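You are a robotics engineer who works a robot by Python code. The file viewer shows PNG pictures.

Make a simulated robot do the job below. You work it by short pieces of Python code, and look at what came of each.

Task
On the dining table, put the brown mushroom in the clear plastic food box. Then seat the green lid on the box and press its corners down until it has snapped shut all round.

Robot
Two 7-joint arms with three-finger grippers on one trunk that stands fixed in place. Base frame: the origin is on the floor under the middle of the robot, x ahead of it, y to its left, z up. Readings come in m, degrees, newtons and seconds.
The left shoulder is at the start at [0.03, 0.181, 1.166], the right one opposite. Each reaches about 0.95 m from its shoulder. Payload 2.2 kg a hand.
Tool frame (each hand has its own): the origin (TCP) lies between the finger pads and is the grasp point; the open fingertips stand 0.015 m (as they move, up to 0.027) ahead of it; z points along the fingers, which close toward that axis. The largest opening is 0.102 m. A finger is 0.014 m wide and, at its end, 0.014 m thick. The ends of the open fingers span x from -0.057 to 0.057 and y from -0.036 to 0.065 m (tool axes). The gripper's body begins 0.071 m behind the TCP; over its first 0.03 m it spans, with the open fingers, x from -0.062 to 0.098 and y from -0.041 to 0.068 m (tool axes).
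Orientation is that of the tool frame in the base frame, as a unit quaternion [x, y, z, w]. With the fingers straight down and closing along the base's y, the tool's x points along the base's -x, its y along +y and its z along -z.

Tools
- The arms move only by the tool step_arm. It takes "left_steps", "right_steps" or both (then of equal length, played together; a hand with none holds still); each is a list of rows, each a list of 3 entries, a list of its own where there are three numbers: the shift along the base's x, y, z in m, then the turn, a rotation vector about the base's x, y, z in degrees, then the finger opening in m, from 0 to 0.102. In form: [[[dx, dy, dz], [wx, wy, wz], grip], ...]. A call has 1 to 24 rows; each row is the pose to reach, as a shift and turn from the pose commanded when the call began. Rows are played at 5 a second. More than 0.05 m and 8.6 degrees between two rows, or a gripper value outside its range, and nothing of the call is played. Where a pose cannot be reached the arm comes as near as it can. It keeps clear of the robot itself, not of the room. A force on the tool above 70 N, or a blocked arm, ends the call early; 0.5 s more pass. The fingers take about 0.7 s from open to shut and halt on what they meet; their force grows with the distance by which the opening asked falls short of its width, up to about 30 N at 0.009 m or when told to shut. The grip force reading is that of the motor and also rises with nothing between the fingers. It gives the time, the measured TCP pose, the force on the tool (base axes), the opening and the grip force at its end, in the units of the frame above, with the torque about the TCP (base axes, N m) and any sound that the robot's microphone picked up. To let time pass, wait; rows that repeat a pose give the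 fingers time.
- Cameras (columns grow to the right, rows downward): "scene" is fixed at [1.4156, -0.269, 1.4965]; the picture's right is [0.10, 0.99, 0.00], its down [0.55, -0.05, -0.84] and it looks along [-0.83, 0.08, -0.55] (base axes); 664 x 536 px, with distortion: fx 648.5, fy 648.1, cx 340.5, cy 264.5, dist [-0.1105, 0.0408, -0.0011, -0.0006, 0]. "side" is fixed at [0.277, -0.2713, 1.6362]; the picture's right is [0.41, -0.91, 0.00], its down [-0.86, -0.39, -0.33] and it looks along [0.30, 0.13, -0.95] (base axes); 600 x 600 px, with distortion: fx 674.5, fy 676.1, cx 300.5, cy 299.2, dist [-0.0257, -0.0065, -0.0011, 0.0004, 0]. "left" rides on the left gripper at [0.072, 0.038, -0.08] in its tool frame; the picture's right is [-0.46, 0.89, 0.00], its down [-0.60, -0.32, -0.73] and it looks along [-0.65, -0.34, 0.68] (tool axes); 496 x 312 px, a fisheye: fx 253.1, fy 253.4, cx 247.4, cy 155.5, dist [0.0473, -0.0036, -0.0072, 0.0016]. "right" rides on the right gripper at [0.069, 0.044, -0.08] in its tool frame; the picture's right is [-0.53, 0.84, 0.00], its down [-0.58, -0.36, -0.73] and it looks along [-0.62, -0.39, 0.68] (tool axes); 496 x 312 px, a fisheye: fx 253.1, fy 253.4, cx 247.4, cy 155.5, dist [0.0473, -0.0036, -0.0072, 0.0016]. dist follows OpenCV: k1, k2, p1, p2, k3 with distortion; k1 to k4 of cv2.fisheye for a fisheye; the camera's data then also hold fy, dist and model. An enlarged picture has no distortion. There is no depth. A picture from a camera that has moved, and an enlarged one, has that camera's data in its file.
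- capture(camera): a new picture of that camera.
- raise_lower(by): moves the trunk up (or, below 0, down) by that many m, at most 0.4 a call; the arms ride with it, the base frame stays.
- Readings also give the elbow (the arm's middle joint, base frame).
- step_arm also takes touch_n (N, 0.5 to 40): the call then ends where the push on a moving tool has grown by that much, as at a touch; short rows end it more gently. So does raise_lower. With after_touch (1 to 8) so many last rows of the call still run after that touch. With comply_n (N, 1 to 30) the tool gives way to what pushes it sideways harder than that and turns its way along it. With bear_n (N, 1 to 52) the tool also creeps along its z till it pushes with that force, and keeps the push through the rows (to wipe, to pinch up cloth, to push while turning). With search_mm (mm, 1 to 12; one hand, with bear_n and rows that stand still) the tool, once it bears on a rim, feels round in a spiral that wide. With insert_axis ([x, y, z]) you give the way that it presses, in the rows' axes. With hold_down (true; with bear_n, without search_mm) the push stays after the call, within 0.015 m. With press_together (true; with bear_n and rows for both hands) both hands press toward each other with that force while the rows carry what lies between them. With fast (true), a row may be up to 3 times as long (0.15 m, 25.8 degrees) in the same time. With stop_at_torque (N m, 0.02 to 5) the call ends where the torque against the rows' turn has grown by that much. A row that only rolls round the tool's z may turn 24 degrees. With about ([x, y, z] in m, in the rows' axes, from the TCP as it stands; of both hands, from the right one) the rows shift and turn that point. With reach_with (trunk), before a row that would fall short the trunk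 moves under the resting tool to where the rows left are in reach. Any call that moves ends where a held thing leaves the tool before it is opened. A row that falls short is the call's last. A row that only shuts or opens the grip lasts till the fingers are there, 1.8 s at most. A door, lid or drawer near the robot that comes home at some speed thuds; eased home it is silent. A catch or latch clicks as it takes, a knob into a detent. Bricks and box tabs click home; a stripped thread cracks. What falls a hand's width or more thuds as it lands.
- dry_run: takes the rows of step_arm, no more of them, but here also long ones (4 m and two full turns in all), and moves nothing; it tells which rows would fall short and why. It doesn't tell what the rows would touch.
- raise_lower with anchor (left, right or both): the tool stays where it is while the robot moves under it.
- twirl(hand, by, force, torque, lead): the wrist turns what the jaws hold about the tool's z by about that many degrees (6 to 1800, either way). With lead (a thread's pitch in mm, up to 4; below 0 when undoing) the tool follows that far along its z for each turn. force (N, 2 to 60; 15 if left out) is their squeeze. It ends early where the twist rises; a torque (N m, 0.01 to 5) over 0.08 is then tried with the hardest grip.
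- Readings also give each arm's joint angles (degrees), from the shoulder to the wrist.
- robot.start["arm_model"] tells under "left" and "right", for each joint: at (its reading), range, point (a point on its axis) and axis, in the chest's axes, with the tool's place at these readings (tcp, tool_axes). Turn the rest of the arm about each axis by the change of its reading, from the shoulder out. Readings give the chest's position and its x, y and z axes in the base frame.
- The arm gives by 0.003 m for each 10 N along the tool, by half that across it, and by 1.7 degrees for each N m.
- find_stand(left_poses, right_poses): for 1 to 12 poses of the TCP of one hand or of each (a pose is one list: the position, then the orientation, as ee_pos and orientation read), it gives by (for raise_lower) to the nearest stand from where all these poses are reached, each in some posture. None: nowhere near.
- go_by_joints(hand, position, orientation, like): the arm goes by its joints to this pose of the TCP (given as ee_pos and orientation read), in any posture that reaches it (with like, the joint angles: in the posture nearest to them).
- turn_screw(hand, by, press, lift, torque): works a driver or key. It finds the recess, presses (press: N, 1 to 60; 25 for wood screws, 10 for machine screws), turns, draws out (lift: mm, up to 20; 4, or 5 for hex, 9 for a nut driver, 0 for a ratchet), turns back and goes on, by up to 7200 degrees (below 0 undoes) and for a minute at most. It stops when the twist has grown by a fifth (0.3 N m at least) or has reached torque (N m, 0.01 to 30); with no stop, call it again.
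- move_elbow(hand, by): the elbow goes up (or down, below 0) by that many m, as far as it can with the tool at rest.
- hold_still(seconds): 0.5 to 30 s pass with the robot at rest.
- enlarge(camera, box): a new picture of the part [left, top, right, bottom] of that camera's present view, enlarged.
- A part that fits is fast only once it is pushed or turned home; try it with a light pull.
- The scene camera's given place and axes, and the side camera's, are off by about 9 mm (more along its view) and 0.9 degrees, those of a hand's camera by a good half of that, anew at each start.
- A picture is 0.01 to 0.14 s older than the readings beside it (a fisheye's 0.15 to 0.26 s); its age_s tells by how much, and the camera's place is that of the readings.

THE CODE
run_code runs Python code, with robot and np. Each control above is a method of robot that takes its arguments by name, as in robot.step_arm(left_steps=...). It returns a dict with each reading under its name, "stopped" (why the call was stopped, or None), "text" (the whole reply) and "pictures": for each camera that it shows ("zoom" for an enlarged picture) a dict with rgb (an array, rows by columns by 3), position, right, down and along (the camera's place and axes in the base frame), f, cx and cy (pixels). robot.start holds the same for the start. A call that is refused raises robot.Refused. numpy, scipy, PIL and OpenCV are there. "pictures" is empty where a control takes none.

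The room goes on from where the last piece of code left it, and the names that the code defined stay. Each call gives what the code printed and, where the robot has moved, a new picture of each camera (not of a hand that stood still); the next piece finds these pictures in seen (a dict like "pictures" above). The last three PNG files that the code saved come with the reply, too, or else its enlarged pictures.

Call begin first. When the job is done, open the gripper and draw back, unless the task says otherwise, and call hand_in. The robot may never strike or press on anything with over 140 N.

Request:
begin()

```text
The code runs in /workdir/runs/start0.
clock: 0.0
left_ee_pos: [0.5905, 0.0089, 1.1229]
left_orientation: [0.001, 1.0, 0.001, 0.0]
left_force: [-0.5, -0.3, -0.2]
left_wrist_torque: [0.01, 0.0, -0.06]
left_gripper_width: 0.0999
left_grip_force: 0.1
left_joint angles: [-22.0, 41.1, 2.5, 75.2, -19.8, 70.0, 30.2]
left_elbow: [0.2883, 0.1701, 1.4365]
right_ee_pos: [0.3581, -0.3992, 1.0527]
right_orientation: [0.001, 1.0, 0.001, 0.001]
right_force: [0.3, 0.2, 0.1]
right_wrist_torque: [0.02, -0.01, 0.0]
right_gripper_width: 0.0996
right_grip_force: 0.0
right_joint angles: [26.7, -2.9, 14.5, 115.5, -25.0, 46.4, -10.3]
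right_elbow: [0.0897, -0.3324, 1.4959]
trunk travel left (down, up): [-0.25, 0.29]
chest position: [0.0038, -0.0018, 1.1655]
chest axes: [[1.0, -0.0004, -0.0028], [0.0004, 1.0, 0.0012], [0.0028, -0.0012, 1.0]]
at 0 s; pictures: scene, right, left, side
```

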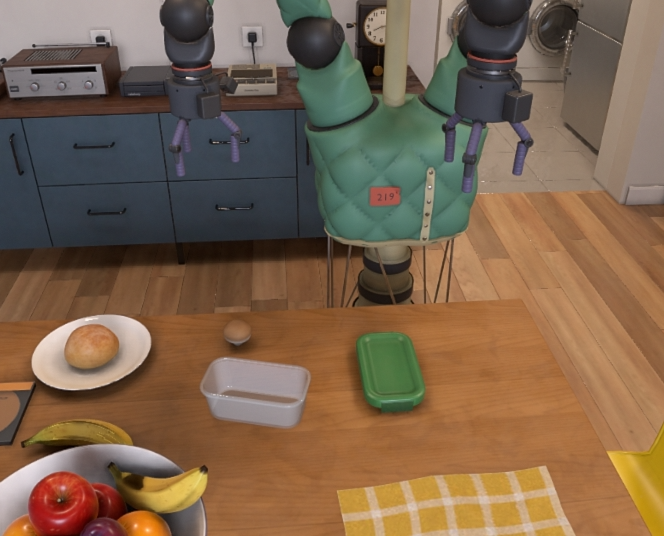

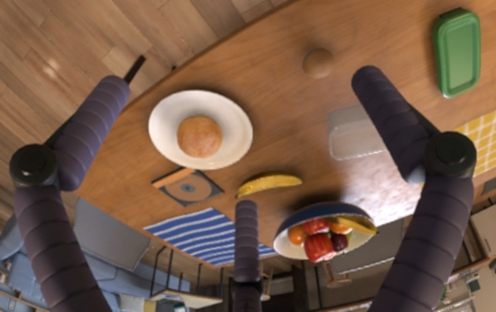

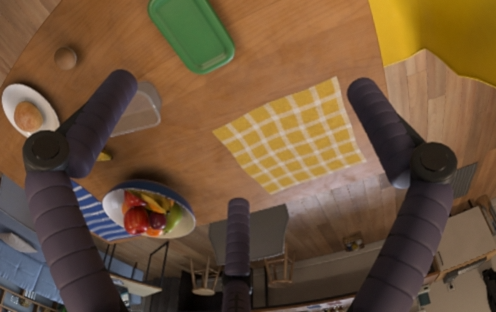

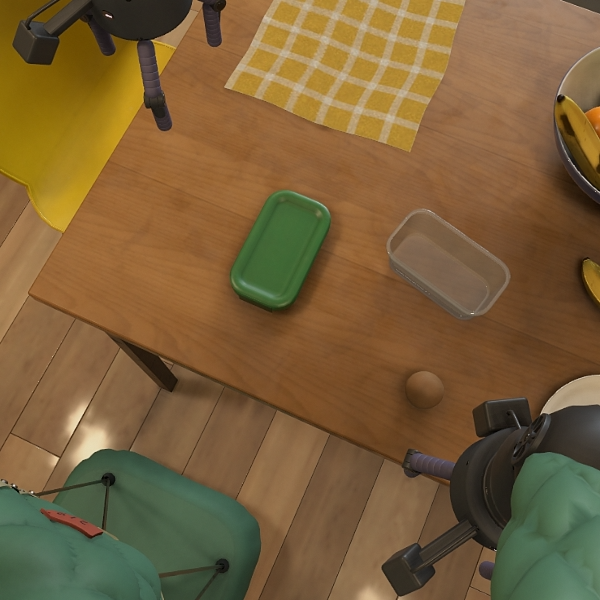

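```python
import numpy as np, cv2
from PIL import Image
print(robot.start.keys())
for k,v in robot.start['pictures'].items():
    print(k,{a:b for a,b in v.items() if a!='rgb'})
print(robot.start['arm_model'])
Z={}
def enl(cam,box,name=None):
    r=robot.enlarge(camera=cam,box=box)
    p=r['pictures']['zoom']
    if name: 
        Image.fromarray(p['rgb']).save(name+'.png'); Z[name]=p
    return p
p=enl('scene',[185,305,325,440],'s_box')
print({a:b for a,b in p.items() if a!='rgb'},p['rgb'].shape)
p=enl('scene',[335,315,445,425],'s_lid')
p=enl('side',[215,175,350,325],'d_lid')
```

```text
dict_keys(['stopped', 'text', 'clock', 'left_ee_pos', 'left_orientation', 'left_force', 'left_wrist_torque', 'left_gripper_width', 'left_grip_force', 'left_joint angles', 'left_elbow', 'right_ee_pos', 'right_orientation', 'right_force', 'right_wrist_torque', 'right_gripper_width', 'right_grip_force', 'right_joint angles', 'right_elbow', 'trunk travel left (down, up)', 'chest position', 'chest axes', 'pictures', 'arm_model'])
scene {'position': array([ 1.4156, -0.269 ,  1.4965]), 'right': array([0.0997, 0.995 , 0.    ]), 'down': array([ 0.5454, -0.0546, -0.8364]), 'along': array([-0.8322,  0.0834, -0.5481]), 'f': 648.5, 'cx': 340.5, 'cy': 264.5, 'fy': 648.1, 'dist': array([-0.1105,  0.0408, -0.0011, -0.0006,  0.    ]), 'model': 'radial', 'age_s': 0.029}
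right {'position': array([ 0.2899, -0.3555,  1.1315]), 'right': array([5.352e-01, 8.447e-01, 2.000e-04]), 'down': array([ 0.5772, -0.3659,  0.73  ]), 'along': array([ 0.6167, -0.3906, -0.6834]), 'f': 253.1, 'cx': 247.4, 'cy': 155.5, 'fy': 253.4, 'dist': array([ 0.0473, -0.0036, -0.0072,  0.0016]), 'model': 'fisheye', 'age_s': 0.229}
left {'position': array([0.5194, 0.045 , 1.2034]), 'right': array([4.658e-01, 8.849e-01, 2.000e-04]), 'down': array([ 0.6049, -0.3186,  0.7298]), 'along': array([ 0.6459, -0.3398, -0.6836]), 'f': 253.1, 'cx': 247.4, 'cy': 155.5, 'fy': 253.4, 'dist': array([ 0.0473, -0.0036, -0.0072,  0.0016]), 'model': 'fisheye', 'age_s': 0.22}
side {'position': array([ 0.277 , -0.2713,  1.6362]), 'right': array([ 0.41  , -0.9121,  0.    ]), 'down': array([-0.8625, -0.3877, -0.3253]), 'along': array([ 0.2967,  0.1333, -0.9456]), 'f': 674.5, 'cx': 300.5, 'cy': 299.2, 'fy': 676.1, 'dist': array([-0.0257, -0.0065, -0.0011,  0.0004,  0.    ]), 'model': 'radial', 'age_s': 0.017}
{'left': {'at': [-21.98, 41.09, 2.5, 75.23, -19.81, 70.0, 30.21], 'range': [[-129.0, 129.0], [-84.0, 118.0], [-26.0, 95.0], [2.0, 147.0], [-164.0, 164.0], [-115.0, 115.0], [-172.0, 172.0]], 'point': [[0.0272, 0.1251, -0.1561], [0.0267, 0.1827, 0.0012], [0.1404, 0.188, 0.1498], [0.2853, 0.1706, 0.2731], [0.3921, 0.1233, 0.2695], [0.5833, 0.0119, 0.1902], [0.5837, 0.0118, 0.1202]], 'axis': [[-0.0026, 0.3441, 0.939], [0.3751, 0.8707, -0.318], [0.3751, 0.8707, -0.318], [0.3751, 0.8707, -0.318], [-0.8135, 0.4737, 0.3374], [0.5035, 0.864, 0.0011], [-0.0047, 0.0015, 1.0]], 'slides': [False, False, False, False, False, False, False], 'tcp': [0.5844, 0.0116, -0.0383], 'tool_axes': [[-1.0, 0.0005, -0.0047], [0.0005, 1.0, -0.0015], [0.0047, -0.0015, -1.0]]}, 'right': {'at': [26.65, -2.93, 14.49, 115.47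, -24.97, 46.38, -10.32], 'range': [[-129.0, 129.0], [-84.0, 118.0], [-26.0, 95.0], [2.0, 147.0], [-164.0, 164.0], [-115.0, 115.0], [-172.0, 172.0]], 'point': [[0.0272, -0.1226, -0.1558], [0.0267, -0.1798, 0.0016], [0.0177, -0.2396, 0.1788], [0.084, -0.3312, 0.3327], [0.1835, -0.3657, 0.2819], [0.3517, -0.3965, 0.1206], [0.352, -0.3966, 0.0506]], 'axis': [[0.0026, 0.3417, -0.9398], [0.4478, 0.8399, 0.3067], [0.4478, 0.8399, 0.3067], [0.4478, 0.8399, 0.3067], [0.7155, -0.1308, -0.6863], [0.1795, 0.9838, -0.0003], [0.0048, -0.0012, -1.0]], 'slides': [False, False, False, False, False, False, False], 'tcp': [0.3528, -0.3967, -0.1079], 'tool_axes': [[-1.0, 0.0003, -0.0048], [0.0003, 1.0, -0.0012], [0.0048, -0.0012, -1.0]]}}
{'position': array([ 1.4156, -0.269 ,  1.4965]), 'right': array([0.0997, 0.995 , 0.    ]), 'down': array([ 0.5454, -0.0546, -0.8364]), 'along': array([-0.8322,  0.0834, -0.5481]), 'f': 2525.3, 'cx': 669.2, 'cy': -158.0, 'age_s': 0.029} (536, 664, 3)
at 0 s; pictures: s_box.png, s_lid.png, d_lid.png
```

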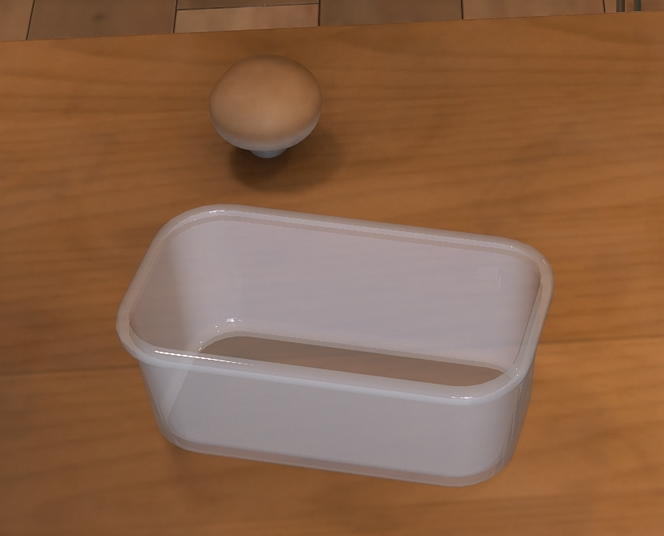

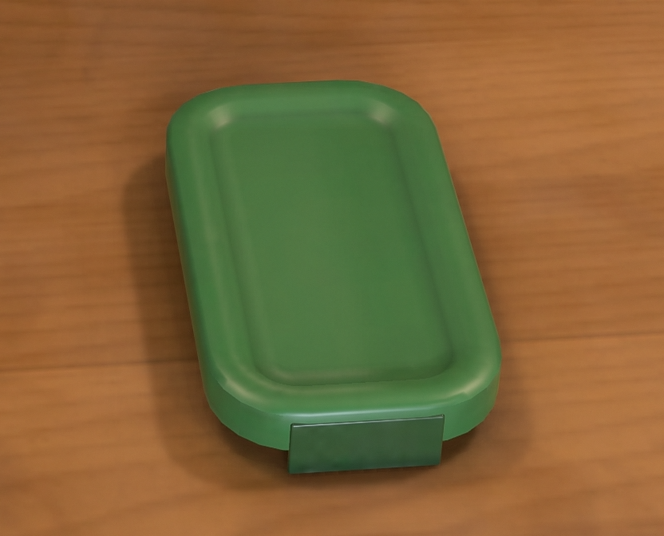

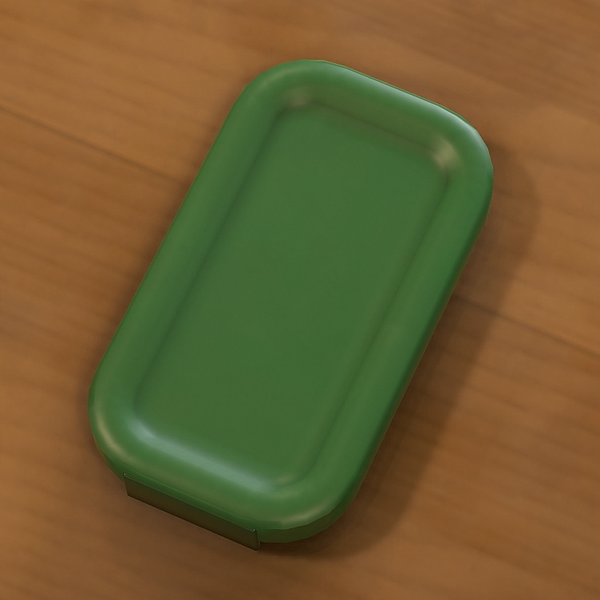

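```python
from scipy.spatial.transform import Rotation as Rot
from scipy.optimize import least_squares
np.set_printoptions(precision=4,suppress=True,linewidth=160)
def camR(p): return np.array([p['right'],p['down'],p['along']])
def proj(p,X):
    X=np.atleast_2d(np.array(X,float)); c=(X-p['position'])@camR(p).T
    m=p.get('model'); fx=p['f']; fy=p.get('fy',fx)
    x=c[:,0]/c[:,2]; y=c[:,1]/c[:,2]
    if m=='radial':
        k1,k2,p1,p2,k3=p['dist']; r2=x*x+y*y; s=1+k1*r2+k2*r2**2+k3*r2**3
        x,y=x*s+2*p1*x*y+p2*(r2+2*x*x), y*s+p1*(r2+2*y*y)+2*p2*x*y
    elif m=='fisheye':
        r=np.hypot(c[:,0],c[:,1]); th=np.arctan2(r,c[:,2]); k=p['dist']
        td=th*(1+k[0]*th**2+k[1]*th**4+k[2]*th**6+k[3]*th**8)
        x=c[:,0]/r*td; y=c[:,1]/r*td
    return np.c_[fx*x+p['cx'],fy*y+p['cy']]
def ray(p,uv):
    uv=np.atleast_2d(np.array(uv,float)); m=p.get('model'); fx=p['f']; fy=p.get('fy',fx)
    K=np.array([[fx,0,p['cx']],[0,fy,p['cy']],[0,0,1]])
    if m=='radial':
        n=cv2.undistortPoints(uv[:,None,:],K,np.array(p['dist']))[:,0]; d=np.c_[n,np.ones(len(n))]
    elif m=='fisheye':
        x=(uv[:,0]-p['cx'])/fx; y=(uv[:,1]-p['cy'])/fy; td=np.hypot(x,y); th=td.copy(); k=p['dist']
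        for i in range(20): th=td/(1+k[0]*th**2+k[1]*th**4+k[2]*th**6+k[3]*th**8)
        d=np.c_[x/td*np.sin(th),y/td*np.sin(th),np.cos(th)]
    else:
        d=np.c_[(uv[:,0]-p['cx'])/fx,(uv[:,1]-p['cy'])/fy,np.ones(len(uv))]
    d=d@camR(p); return d/np.linalg.norm(d,axis=1)[:,None]
def onz(p,uv,z):
    d=ray(p,uv); t=(z-p['position'][2])/d[:,2]; return p['position']+d*t[:,None]
def tri(obs):
    A=np.zeros((3,3)); b=np.zeros(3)
    for p,uv in obs:
        d=ray(p,uv)[0]; M=np.eye(3)-np.outer(d,d); A+=M; b+=M@p['position']
    X=np.linalg.solve(A,b)
    res=[np.linalg.norm(np.cross(X-p['position'],ray(p,uv)[0])) for p,uv in obs]
    return X,np.array(res)
P0=robot.start['pictures']
print('mush',tri([(P0['scene'],(237,331)),(P0['side'],(424,389)),(P0['right'],(318,63)),(P0['left'],(66,58))]))
print('lid',tri([(P0['scene'],(390,367)),(P0['side'],(281,249)),(P0['right'],(459,52))]))
print('table corner',tri([(P0['scene'],(523,299)),(P0['side'],(29,292))]))
print('cloth corner',tri([(P0['scene'],(337,490)),(P0['side'],(411,151)),(P0['left'],(213,131))]))
print('cloth corner',tri([(P0['scene'],(546,466)),(P0['side'],(225,87)),(P0['left'],(337,77))]))
p=enl('side',[378,195,518,335],'d_box')
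p=enl('side',[385,350,465,430],'d_mush')
p=enl('scene',[200,305,275,360],'s_mush')
```

```text
mush (array([ 0.4992, -0.3562,  0.7691]), array([0.0086, 0.0105, 0.0029, 0.0084]))
lid (array([ 0.607 , -0.0945,  0.7538]), array([0.0096, 0.0051, 0.0072]))
table corner (array([0.4108, 0.2081, 0.73  ]), array([0.0067, 0.0067]))
cloth corner (array([ 0.8403, -0.2113,  0.7437]), array([0.0059, 0.0102, 0.0059]))
cloth corner (array([0.8307, 0.0988, 0.7399]), array([0.0061, 0.0093, 0.0035]))
at 0 s; pictures: d_box.png, d_mush.png, s_mush.png
```

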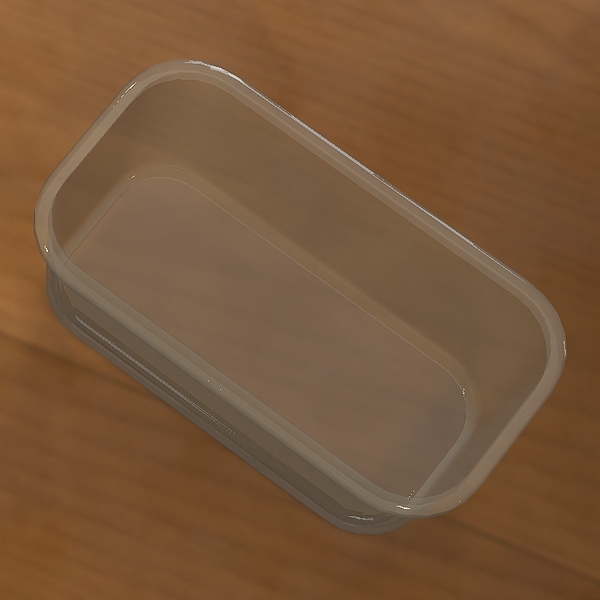

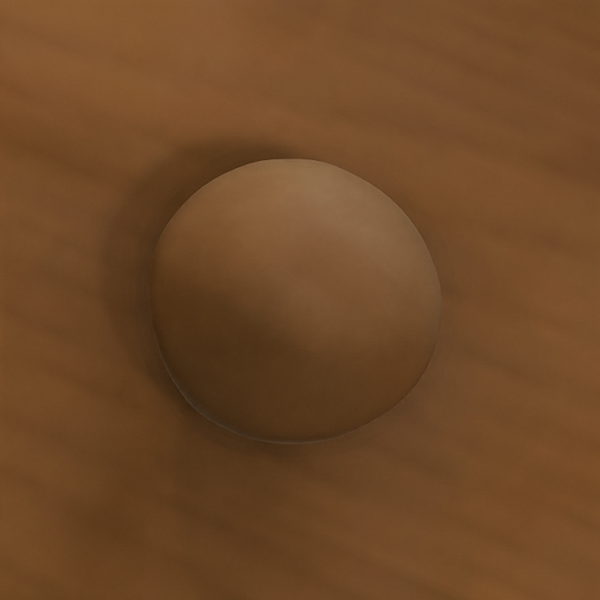

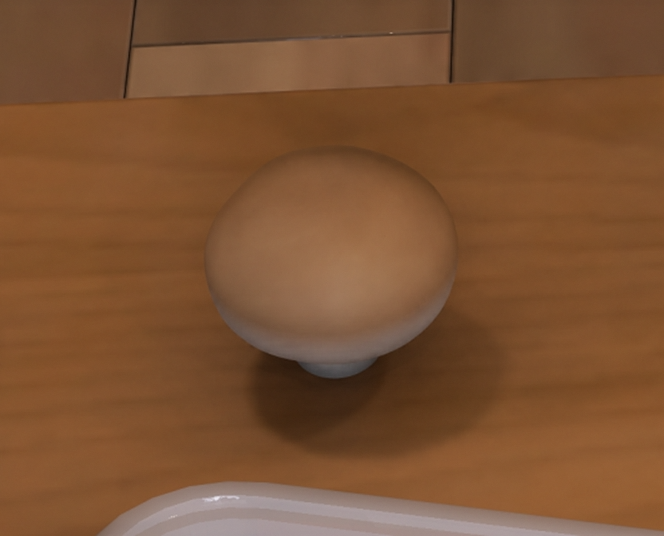

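```python
def greenmask(rgb):
    r,g,b=[rgb[...,i].astype(float) for i in range(3)]
    m=((g>r*1.12)&(g>b*1.05)&(g>20)).astype(np.uint8)
    m=cv2.morphologyEx(m,cv2.MORPH_CLOSE,np.ones((3,3),np.uint8))
    n,l,st,_=cv2.connectedComponentsWithStats(m); k=1+np.argmax(st[1:,4]); return (l==k).astype(np.uint8)
for nm in ['d_lid','s_lid']:
    p=Z[nm]; m=greenmask(p['rgb']); c=max(cv2.findContours(m,cv2.RETR_EXTERNAL,cv2.CHAIN_APPROX_NONE)[0],key=len)[:,0]
    W=onz(p,c,0.757); print(nm,cv2.minAreaRect((W[:,:2]*1000).astype(np.float32)))
p=Z['d_box']
pts=[(36,210),(80,140),(130,82),(190,60),(240,76),(380,175),(530,285),(566,345),(545,405),(470,500),(410,517),(360,497),(200,385),(60,277)]
for z in [0.79,0.8]:
    W=onz(p,pts,z); print(cv2.minAreaRect((W[:,:2]*1000).astype(np.float32)))
p=Z['s_box']
pts=[(117,325),(135,280),(165,228),(215,205),(350,218),(510,237),(553,275),(540,335),(520,385),(470,405),(300,385),(150,362)]
for z in [0.79,0.8]:
    W=onz(p,pts,z); print(cv2.minAreaRect((W[:,:2]*1000).astype(np.float32)))
print(onz(Z['d_mush'],[(151,300),(442,300),(296,158),(296,443)],0.77))
print(onz(Z['s_mush'],[(205,265),(458,255)],0.77),onz(Z['s_mush'],[(338,365)],0.74))
```

```text
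d_lid ((611.5653076171875, -90.47360229492188), (176.66531372070312, 101.22329711914062), 0.11370711773633957)
s_lid ((618.7554931640625, -105.82124328613281), (101.01969909667969, 195.91949462890625), 89.365966796875)
((673.787109375, -311.5367736816406), (166.47030639648438, 94.95088958740234), 74.44815063476562)
((669.0980834960938, -311.0614013671875), (164.5030517578125, 93.82881164550781), 74.44818878173828)
((661.8960571289062, -326.5892333984375), (167.70220947265625, 95.573486328125), 74.4458999633789)
((672.564208984375, -325.77410888671875), (165.32846069335938, 94.22065734863281), 74.4459228515625)
[[ 0.4908 -0.3243  0.77  ]
 [ 0.5116 -0.3705  0.77  ]
 [ 0.5248 -0.3384  0.77  ]
 [ 0.4779 -0.3562  0.77  ]]
[[ 0.5097 -0.3873  0.77  ]
 [ 0.5115 -0.3366  0.77  ]] [[ 0.5076 -0.3633  0.74  ]]
at 0 s; pictures: none, as the robot has not moved
```

```python
S=dict(robot.start)
LOG=[]
def upd(r,show=True):
    for k,v in r.items():
        if k not in('pictures',): S[k]=v
    if show:
        t=r['text'].split('\n')
        keep=[l for l in t if not any(l.startswith(s) for s in('left_joint','right_joint','chest','left_elbow','right_elbow','trunk travel'))]
        print(' | '.join(keep))
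    return r
def pos(h): return np.array(S[h+'_ee_pos'],float)
def ori(h): return Rot.from_quat(S[h+'_orientation'])
GR={'left':0.1,'right':0.1}
DOWN=Rot.from_quat([0,1,0,0])
def Rz(a): return Rot.from_euler('z',a,degrees=True)
def mkrows(dp,dr,g,n,hold=0):
    rows=[[list(map(float,dp*(i+1)/n)),list(map(float,dr*(i+1)/n)),float(g)] for i in range(n)]
    return rows+[rows[-1]]*hold
def move(targets,step=0.03,astep=7,hold=1,show=True,**kw):
    # targets: {hand:(pos or None, Rot or None, grip or None)}
    D={};n=1
    for h,(p,R,g) in targets.items():
        dp=np.zeros(3) if p is None else np.array(p,float)-pos(h)
        dr=np.zeros(3) if R is None else (R*ori(h).inv()).as_rotvec(degrees=True)
        if g is not None: GR[h]=g
        D[h]=(dp,dr); n=max(n,int(np.ceil(np.linalg.norm(dp)/step)),int(np.ceil(np.linalg.norm(dr)/astep)))
    if n+hold>24:
        n=24-hold
    args={h+'_steps':mkrows(dp,dr,GR[h],n,hold) for h,(dp,dr) in D.items()}
    return upd(robot.step_arm(**args,**kw),show)
def cap(cam,name=None):
    r=robot.capture(camera=cam); p=r['pictures'][cam]
    if name: Image.fromarray(p['rgb']).save(name+'.png'); Z[name]=p
    return p
r=move({'right':([0.50,-0.356,0.89],DOWN,0.1)})
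print(r.keys())
p=enl('scene',[170,170,330,330],'s_hand1')
```

```text
clock: 3.1 | left_ee_pos: [0.5909, 0.009, 1.1228] | left_orientation: [0.001, 1.0, 0.001, 0.0] | left_force: [0.7, -0.7, 0.4] | left_wrist_torque: [-0.01, 0.02, 0.0] | left_gripper_width: 0.0999 | left_grip_force: 0.0 | right_ee_pos: [0.5016, -0.3565, 0.8905] | right_orientation: [0.001, 1.0, 0.001, 0.0] | right_force: [-0.6, -0.1, 0.5] | right_wrist_torque: [-0.01, 0.02, 0.02] | right_gripper_width: 0.0996 | right_grip_force: 0.0 | right joints allow a turn about the tool's z of: [170.0, -180.0]
dict_keys(['stopped', 'text', 'clock', 'left_ee_pos', 'left_orientation', 'left_force', 'left_wrist_torque', 'left_gripper_width', 'left_grip_force', 'left_joint angles', 'left_elbow', 'right_ee_pos', 'right_orientation', 'right_force', 'right_wrist_torque', 'right_gripper_width', 'right_grip_force', 'right_joint angles', 'right_elbow', "right joints allow a turn about the tool's z of", 'trunk travel left (down, up)', 'chest position', 'chest axes', 'pictures'])
at 3 s; pictures: scene, right, side, s_hand1.png
```

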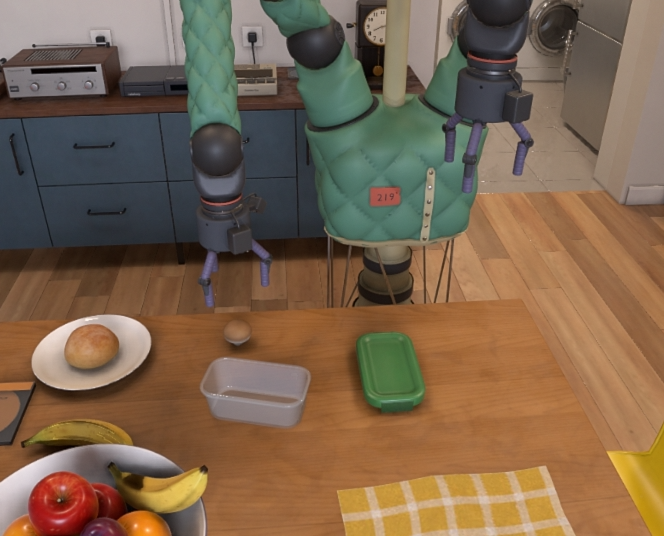

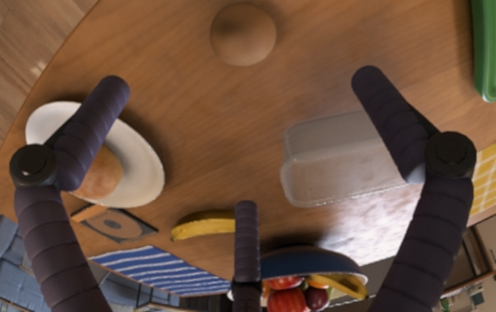

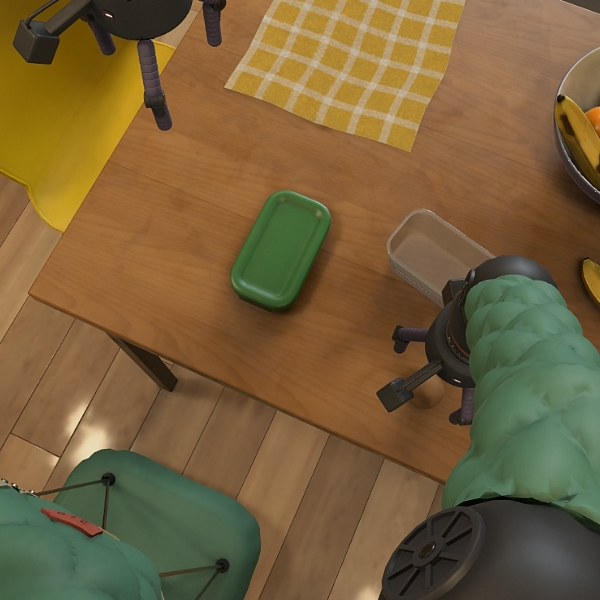

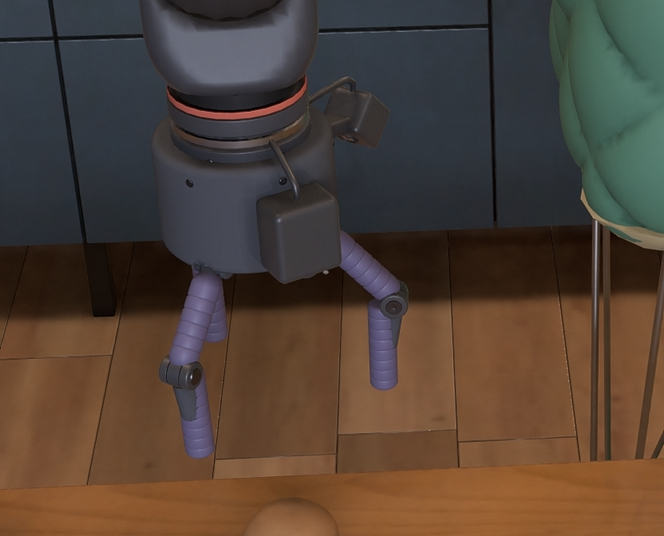

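```python
H=[]  # hand views
def hv(h,name=None):
    p=cap(h,name); p=dict(p); p['tcp']=pos(h); p['R']=ori(h); p['hand']=h; H.append(p); return p
hv('right')
move({'right':([0.51,-0.245,0.89],DOWN,0.102)},show=False)
hv('right')
move({'right':([0.51,-0.245,0.785],DOWN,0.102)})
r=move({'right':([0.51,-0.245,0.74],DOWN,0.102)},step=0.002,hold=0,touch_n=3)
r=upd(robot.hold_still(seconds=0.5))
hv('right')
CAL=[]
p=enl('scene',[255,265,365,375],'s_touch'); CAL.append((p,pos('right'),ori('right'),S['right_gripper_width']))
p=enl('side',[270,270,420,420],'d_touch'); CAL.append((p,pos('right'),ori('right'),S['right_gripper_width']))
```

```text
clock: 5.8 | left_ee_pos: [0.5904, 0.0093, 1.1231] | left_orientation: [0.001, 1.0, 0.001, 0.0] | left_force: [-0.3, 0.4, -0.4] | left_wrist_torque: [0.01, -0.03, 0.0] | left_gripper_width: 0.0999 | left_grip_force: 0.1 | right_ee_pos: [0.5076, -0.2441, 0.7862] | right_orientation: [-0.002, 1.0, 0.0, -0.001] | right_force: [0.5, -0.8, -0.5] | right_wrist_torque: [-0.03, -0.03, -0.03] | right_gripper_width: 0.0996 | right_grip_force: 0.1 | right joints allow a turn about the tool's z of: [150.0, -200.0]
clock: 9.1 | left_ee_pos: [0.5908, 0.0092, 1.1228] | left_orientation: [0.001, 1.0, 0.001, 0.0] | left_force: [-0.9, 0.2, -1.3] | left_wrist_torque: [-0.01, 0.02, 0.03] | left_gripper_width: 0.0999 | left_grip_force: 0.1 | right_ee_pos: [0.5106, -0.2454, 0.7646] | right_orientation: [-0.002, 1.0, 0.0, 0.0] | right_force: [0.7, 0.2, -0.3] | right_wrist_torque: [0.03, 0.0, -0.02] | right_gripper_width: 0.0996 | right_grip_force: 0.1 | right joints allow a turn about the tool's z of: [160.0, -200.0] | stopped in row 14 (right hand): the force on the tool changed by as much as was asked; the commanded pose now lies on the row's line, as far along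 as the tool got
clock: 9.6 | left_ee_pos: [0.5907, 0.0093, 1.123] | left_orientation: [0.001, 1.0, 0.001, 0.0] | left_force: [0.4, -0.3, 0.1] | left_mean force: [-0.18, 0.12, 0.32] | left_wrist_torque: [0.01, 0.01, 0.02] | left_gripper_width: 0.0999 | left_grip_force: 0.0 | right_ee_pos: [0.5106, -0.2452, 0.7647] | right_orientation: [-0.002, 1.0, 0.0, 0.0] | right_force: [0.3, -0.1, 0.2] | right_mean force: [0.25, -0.27, 0.14] | right_wrist_torque: [0.02, -0.01, 0.0] | right_gripper_width: 0.0996 | right_grip_force: 0.1
at 10 s; pictures: scene, right, side, s_touch.png, d_touch.png
```

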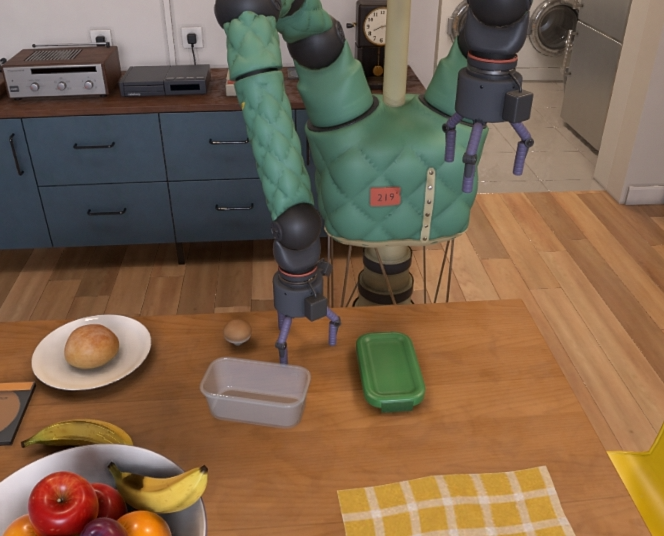

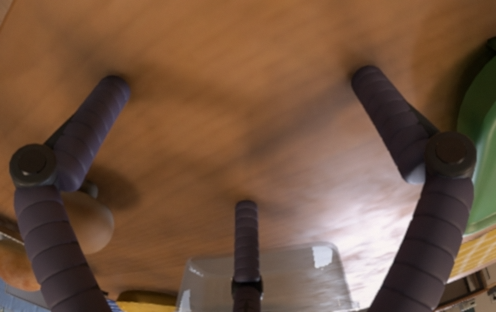

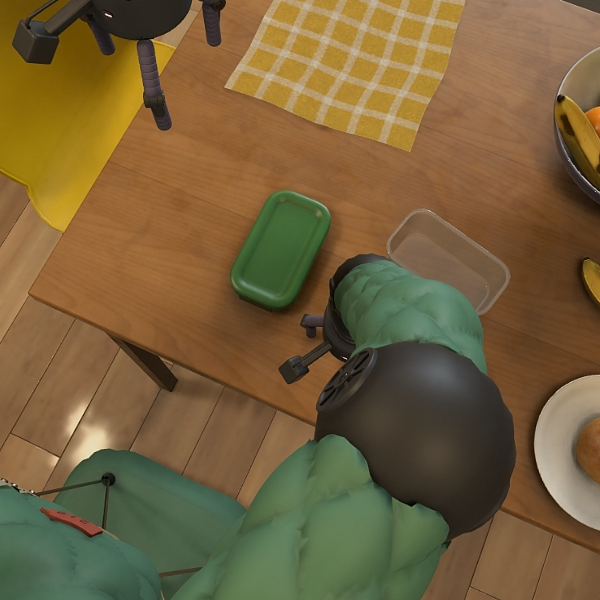

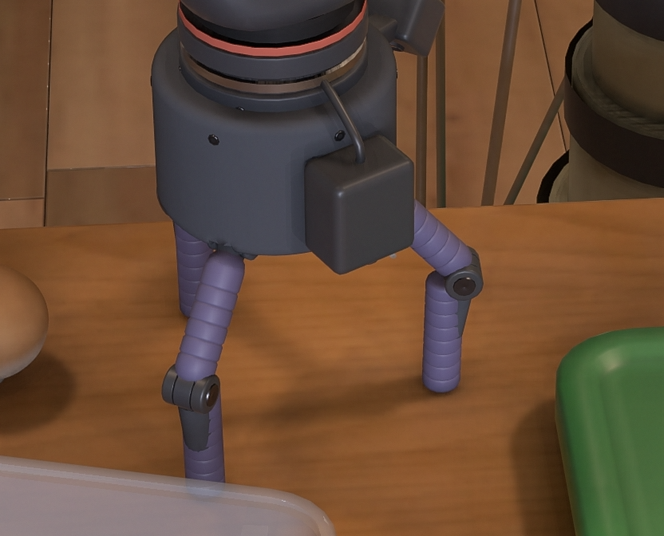

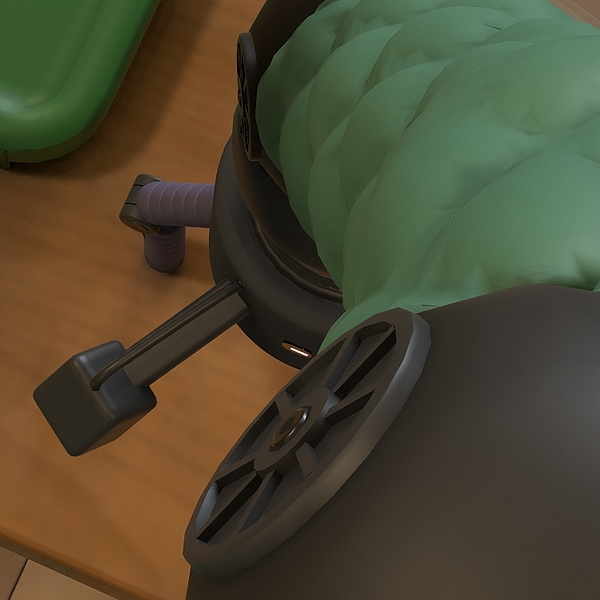

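```python
TZ=0.7495
CAL=[(a,b,c,d) for a,b,c,d in CAL]
CALC=['scene','side']; CALH=['right','right']
def calshot(h):
    for cam in ['scene','side']:
        uv=proj(P0[cam],pos(h))[0]; w=55 if cam=='scene' else 70
        W,Hh=(664,536) if cam=='scene' else (600,600)
        box=[int(max(0,uv[0]-w)),int(max(0,uv[1]-w)),int(min(W,uv[0]+w)),int(min(Hh,uv[1]+w))]
        p=enl(cam,box); CAL.append((p,pos(h),ori(h),S[h+'_gripper_width'])); CALC.append(cam); CALH.append(h)
    hv(h)
def Rx(a): return Rot.from_euler('x',a,degrees=True)
def Ry(a): return Rot.from_euler('y',a,degrees=True)
move({'right':([0.51,-0.245,0.87],DOWN,0.102)},show=False)
for p_,R_ in [([0.68,-0.20,0.87],Rx(30)*DOWN),([0.67,-0.40,0.88],Rx(35)*DOWN),([0.55,-0.08,0.84],Rx(30)*DOWN),([0.48,-0.38,0.87],Rx(35)*DOWN)]:
    if p_[1]==-0.08:
        move({'right':([0.6,-0.25,0.88],R_,0.102)},show=False)
    if p_[1]==-0.38:
        move({'right':([0.52,-0.2,0.88],R_,0.102)},show=False)
    r=move({'right':(p_,R_,0.102)},show=False,hold=2); print(r['stopped'],pos('right'))
    calshot('right')
def montage(ims,name,cols=4,sz=400):
    rows=(len(ims)+cols-1)//cols; M=np.zeros((rows*sz,cols*sz,3),np.uint8)
    for i,im in enumerate(ims):
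        s=sz/max(im.shape[:2]); a=cv2.resize(im,None,fx=s,fy=s,interpolation=cv2.INTER_AREA)
        M[(i//cols)*sz:(i//cols)*sz+a.shape[0],(i%cols)*sz:(i%cols)*sz+a.shape[1]]=a
    Image.fromarray(M).save(name+'.png')
montage([c[0]['rgb'] for c in CAL[2:]],'m1')
montage([h['rgb'] for h in H[3:]],'m2',cols=2,sz=496)
```

```text
None [ 0.6815 -0.201   0.8702]
None [ 0.6691 -0.3888  0.8789]
None [ 0.5483 -0.0801  0.8417]
None [ 0.4781 -0.3794  0.8718]
at 23 s; pictures: scene, right, side, m1.png, m2.png
```

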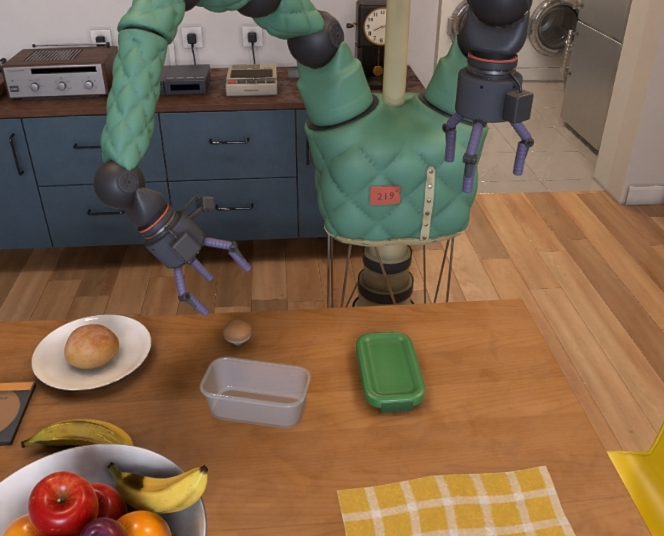

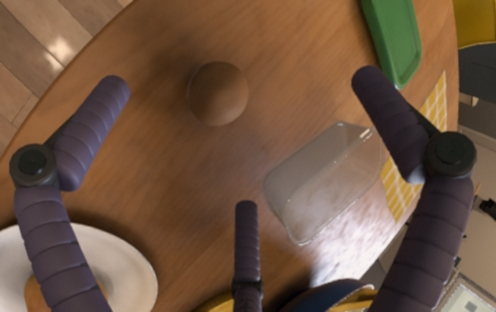

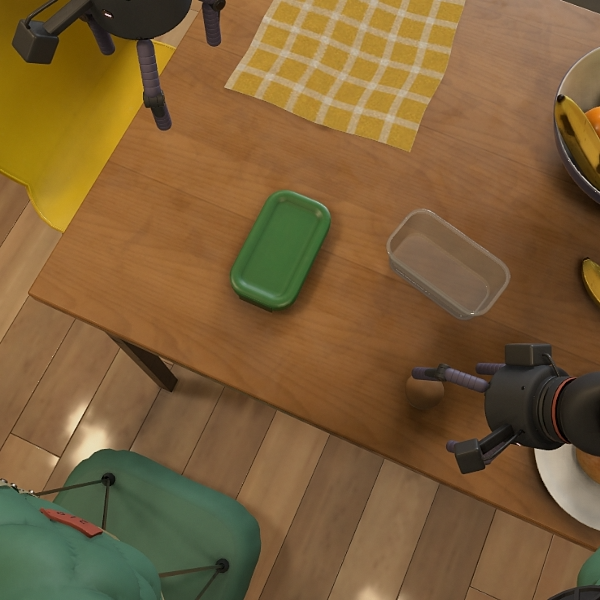

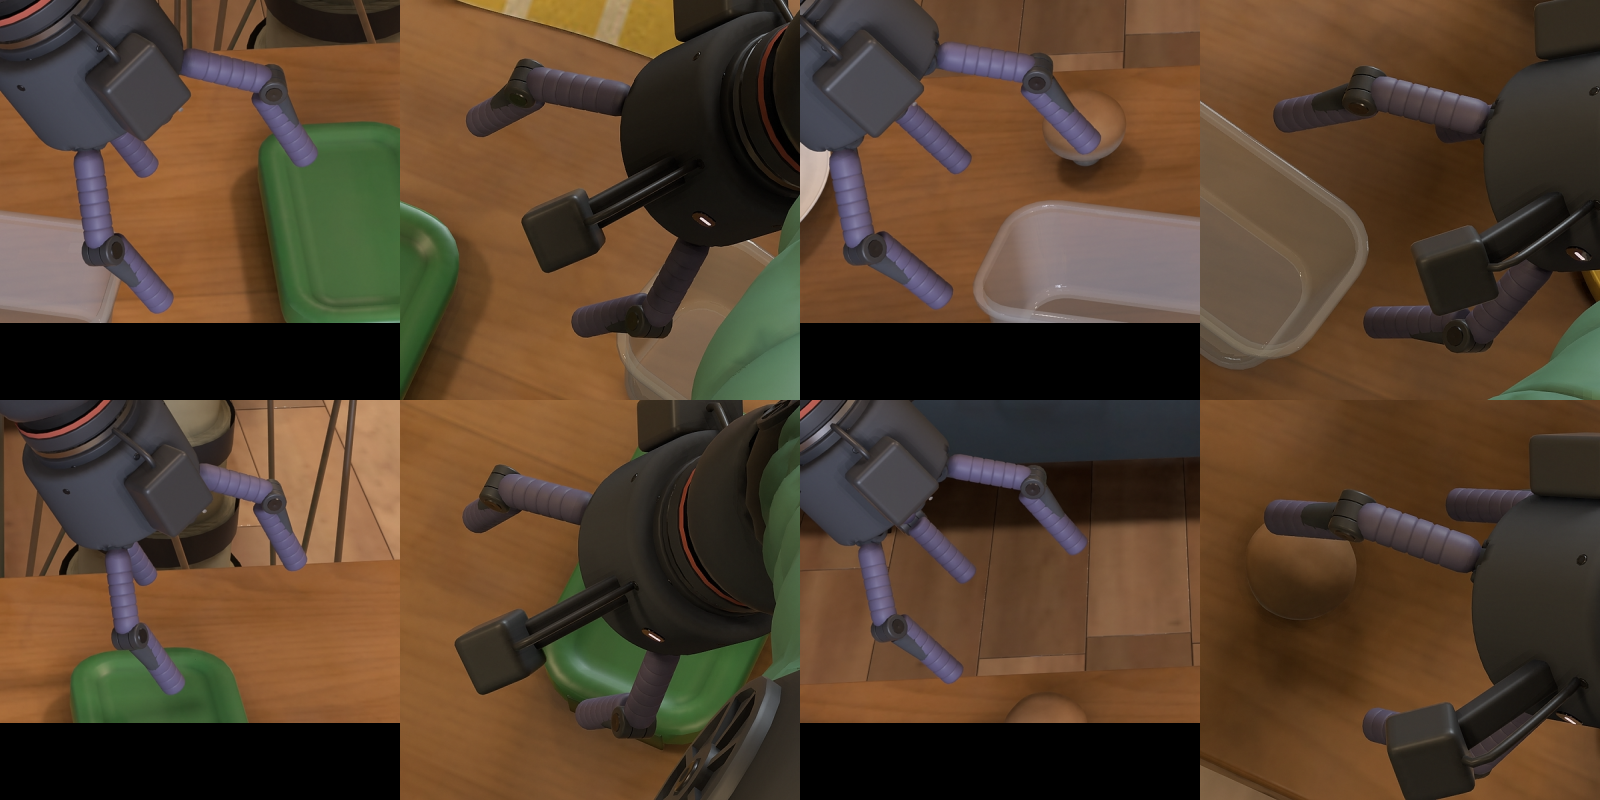

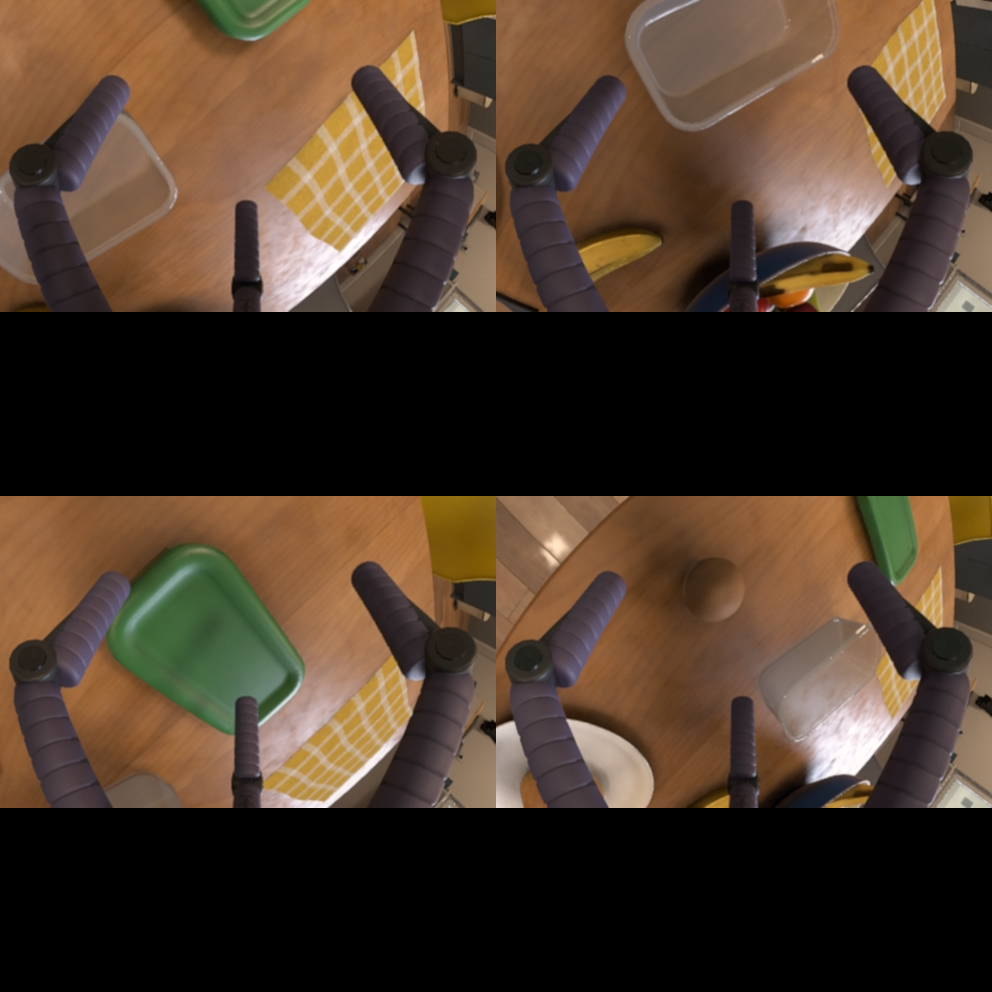

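```python
def ftip(k,width,zt=0.011):
    a=np.radians([90,210,330][k]); R=width/2+0.007
    return np.array([R*np.cos(a),R*np.sin(a),zt])
clicks={2:{0:(306,156),1:(161,301),2:(148,168)},3:{0:(480,124),2:(583,322)},4:{0:(1089,142),1:(940,296),2:(961,163)},5:{0:(1285,117),2:(1375,322)},
6:{0:(296,560),1:(173,683),2:(147,577)},7:{0:(476,519),2:(588,714)},8:{0:(1077,544),1:(952,673),2:(965,574)},9:{0:(1276,516),1:(1457,504),2:(1374,724)}}
OBS=[]
for i,d in clicks.items():
    j=i-2; s=CAL[i][0]['rgb'].shape[1]/400
    for k,(u,v) in d.items(): OBS.append((i,k,((u-400*(j%4))*s,(v-400*(j//4))*s)))
OBS+= [(0,0,(441,383)),(1,0,(164,257))]
CORR={'scene':np.zeros(6),'side':np.zeros(6)}
def corr(p,x):
    q=dict(p); R=Rot.from_rotvec(x[3:]); q['position']=p['position']+x[:3]
    for a in('right','down','along'): q[a]=R.apply(p[a])
    return q
for cam in CORR:
    def res(x):
        o=[]
        for i,k,uv in OBS:
            if CALC[i]!=cam: continue
            p,t,R,w=CAL[i]; X=t+R.apply(ftip(k,w)); q=corr(p,x)
            o+=list((proj(q,X)[0]-uv)*np.linalg.norm(X-q['position'])/q['f']/0.0007)
        return np.r_[o,x[:3]/0.008,x[3:]/0.012]
    f=least_squares(res,np.zeros(6),x_scale=0.01); CORR[cam]=f.x
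    print(cam,f.x[:3],np.degrees(f.x[3:]),'res mm',(f.fun[:-6]*0.7).round(1))
```

```text
scene [-0.0202 -0.0038 -0.0202] [1.037  0.9854 0.0131] res mm [-0.5  0.   0.8 -0.6  0.1 -0.1 -1.1  0.9  0.3 -0.2 -0.8  0.6 -0.5  0.8  1.1 -0.3  0.6 -0.2 -0.4  0.8  0.9 -0.9  1.   0.3 -1.7 -1. ]
side [-0.0087 -0.0047 -0.0054] [-0.099  -0.4059 -0.0655] res mm [ 0.5 -1.1  0.4 -1.4  0.3  0.6 -0.3 -0.2  0.2  1.1 -1.   0.6  0.4  0.1 -1.1  0.8 -0.1 -0.7  0.8  0.3]
at 23 s; pictures: none, as the robot has not moved
```

```python
from scipy.spatial import ConvexHull
from scipy.ndimage import map_coordinates, gaussian_filter
def fsurf(k,Rr,zt,rad=0.007,fil=0.004):
    a=np.radians([90,210,330][k]); c=np.array([Rr*np.cos(a),Rr*np.sin(a)])
    ph=np.linspace(0,2*np.pi,48,endpoint=False); P=[]
    for t in np.linspace(0,np.pi/2,7):
        rr=rad-fil+fil*np.cos(t); zz=zt-fil+fil*np.sin(t)
        P.append(np.c_[c[0]+rr*np.cos(ph),c[1]+rr*np.sin(ph),np.full(48,zz)])
    P.append(np.c_[c[0]+rad*np.cos(ph),c[1]+rad*np.sin(ph),np.full(48,zt-0.012)])
    return np.vstack(P)
EDG=[]
for i,k,uv in OBS:
    p,t,R,w=CAL[i]; q=corr(p,CORR[CALC[i]])
    Sf=fsurf(k,0.0575,0.015); U=proj(q,t+R.apply(Sf))
    c0=proj(q,t+R.apply(ftip(k,0.101)))[0]; U=U+(np.array(uv)-c0)
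    ax=c0-proj(q,t+R.apply(ftip(k,0.101,0.0)))[0]; ax/=np.linalg.norm(ax)
    im=p['rgb'].astype(float); ch=gaussian_filter((im[...,2]-im[...,1])/(im.sum(2)+20),0.8)
    for ang in np.radians([-90,-70,-45,-20,0,20,45,70,90]):
        n=np.array([[np.cos(ang),-np.sin(ang)],[np.sin(ang),np.cos(ang)]])@ax
        j=np.argmax(U@n+1e-3*U@ax); s=np.arange(-6,6.01,0.25); L=U[j]+s[:,None]*n
        v=map_coordinates(ch,[L[:,1],L[:,0]],order=1); g=-np.gradient(v); m=np.argmax(g)
        if 2<m<len(s)-3 and v[0]-v[-1]>0.05: EDG.append((i,k,n,L[m]@n))
print(len(EDG))
zs=[enl('scene',[322,475,352,505],'a1'),enl('side',[396,136,426,166],'a2'),enl('scene',[531,451,561,481],'a3'),enl('side',[210,72,240,102],'a4'),enl('scene',[508,284,538,314],'a5'),enl('side',[14,277,44,307],'a6')]
def resall(x):
    o=[]; cache={}
    for i,k,n,d in EDG:
        if (i,k) not in cache:
            p,t,R,w=CAL[i]; q=corr(p,x[:6] if CALC[i]=='scene' else x[6:12])
            cache[i,k]=(proj(q,t+R.apply(fsurf(k,x[12],x[13],x[14]))),np.linalg.norm(t-q['position'])/q['f'])
        U,sc=cache[i,k]; o.append(((U@n).max()-d)*sc/0.001)
    return np.r_[o,x[:3]/0.008,x[3:6]/0.012,x[6:9]/0.008,x[9:12]/0.012,(x[13]-0.015)/0.001]
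f=least_squares(resall,np.r_[CORR['scene'],CORR['side'],0.0575,0.015,0.007],x_scale=0.01,loss='soft_l1')
print(f.x, np.std(f.fun[:-13]))
X0=f.x
montage([z['rgb'] for z in zs],'m1',cols=2,sz=400)
import os
for n in ['a1','a2','a3','a4','a5','a6']: os.remove(n+'.png')
```

```text
185
[-0.0178 -0.003  -0.0165  0.0179  0.0164  0.0015 -0.004  -0.0016 -0.0016 -0.0058  0.0005 -0.0007  0.0579  0.013   0.0068] 0.4110865878148741
at 23 s; pictures: m1.png
```

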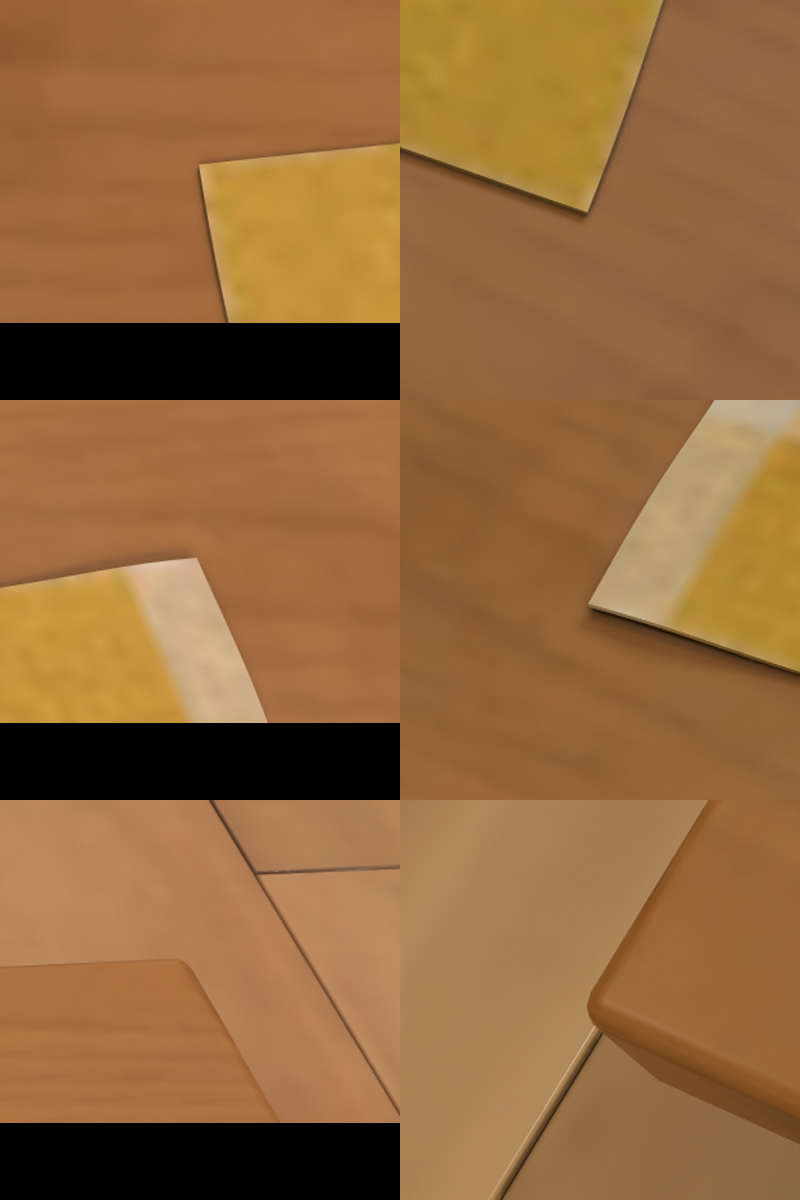

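```python
CORR={'scene':X0[:6],'side':X0[6:12]}
def C(p):
    cam='scene' if abs(p['position'][0]-1.4156)<0.01 else 'side'
    return corr(p,CORR[cam])
prs=[((zs[0],(199*1.66,165*1.66)),(zs[1],(187*1.5,211*1.5))),((zs[2],(196*1.66,158*1.66)),(zs[3],(190*1.5,203*1.5))),((zs[4],(184*1.66,162*1.66)),(zs[5],(192*1.5,212*1.5)))]
for a,b in prs: print(tri([(C(a[0]),a[1]),(C(b[0]),b[1])]))
def resall2(x):
    o=list(resall(x))
    for a,b in prs[:2]:
        X,r=tri([(corr(a[0],x[:6]),a[1]),(corr(b[0],x[6:12]),b[1])]); 
        qa=corr(a[0],x[:6]); qb=corr(b[0],x[6:12]); n=np.cross(ray(qa,a[1])[0],ray(qb,b[1])[0]); n/=np.linalg.norm(n)
        o.append((qa['position']-qb['position'])@n/0.0003)
    return np.array(o)
f=least_squares(resall2,X0,x_scale=0.01,loss='soft_l1'); X1=f.x; print(X1,np.std(f.fun[:185]))
CORR={'scene':X1[:6],'side':X1[6:12]}
for a,b in prs: print(tri([(C(a[0]),a[1]),(C(b[0]),b[1])]))
print('mush',tri([(C(Z['d_mush']),(296,301)),(C(Z['s_mush']),(331,254))]))
print(onz(C(Z['d_mush']),[(151,300),(442,300),(296,158),(296,443)],0.775))
print('stem base',onz(C(Z['s_mush']),[(338,378),(300,360),(378,358)],TZ))
p=enl('scene',[192,345,320,435],'s_box'); p=enl('side',[380,197,516,333],'d_box')
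```

```text
(array([ 0.8272, -0.2084,  0.7537]), array([0.0002, 0.0002]))
(array([0.8146, 0.0942, 0.755 ]), array([0.0005, 0.0005]))
(array([0.402 , 0.1963, 0.7514]), array([0.0011, 0.0011]))
[-0.0178 -0.003  -0.0162  0.018   0.0161  0.0015 -0.0029  0.0005 -0.0013 -0.0081  0.0018 -0.0016  0.0579  0.0131  0.0068] 0.41700501831042525
(array([ 0.827 , -0.2085,  0.7533]), array([0., 0.]))
(array([0.8144, 0.094 , 0.7545]), array([0., 0.]))
(array([0.4021, 0.1961, 0.7513]), array([0.0013, 0.0013]))
mush (array([ 0.4939, -0.3528,  0.7783]), array([0.0006, 0.0006]))
[[ 0.4847 -0.3307  0.775 ]
 [ 0.5053 -0.3766  0.775 ]
 [ 0.5184 -0.3447  0.775 ]
 [ 0.4718 -0.3623  0.775 ]]
stem base [[ 0.4975 -0.3526  0.7495]
 [ 0.4912 -0.3605  0.7495]
 [ 0.4918 -0.3448  0.7495]]
at 23 s; pictures: s_box.png, d_box.png
```

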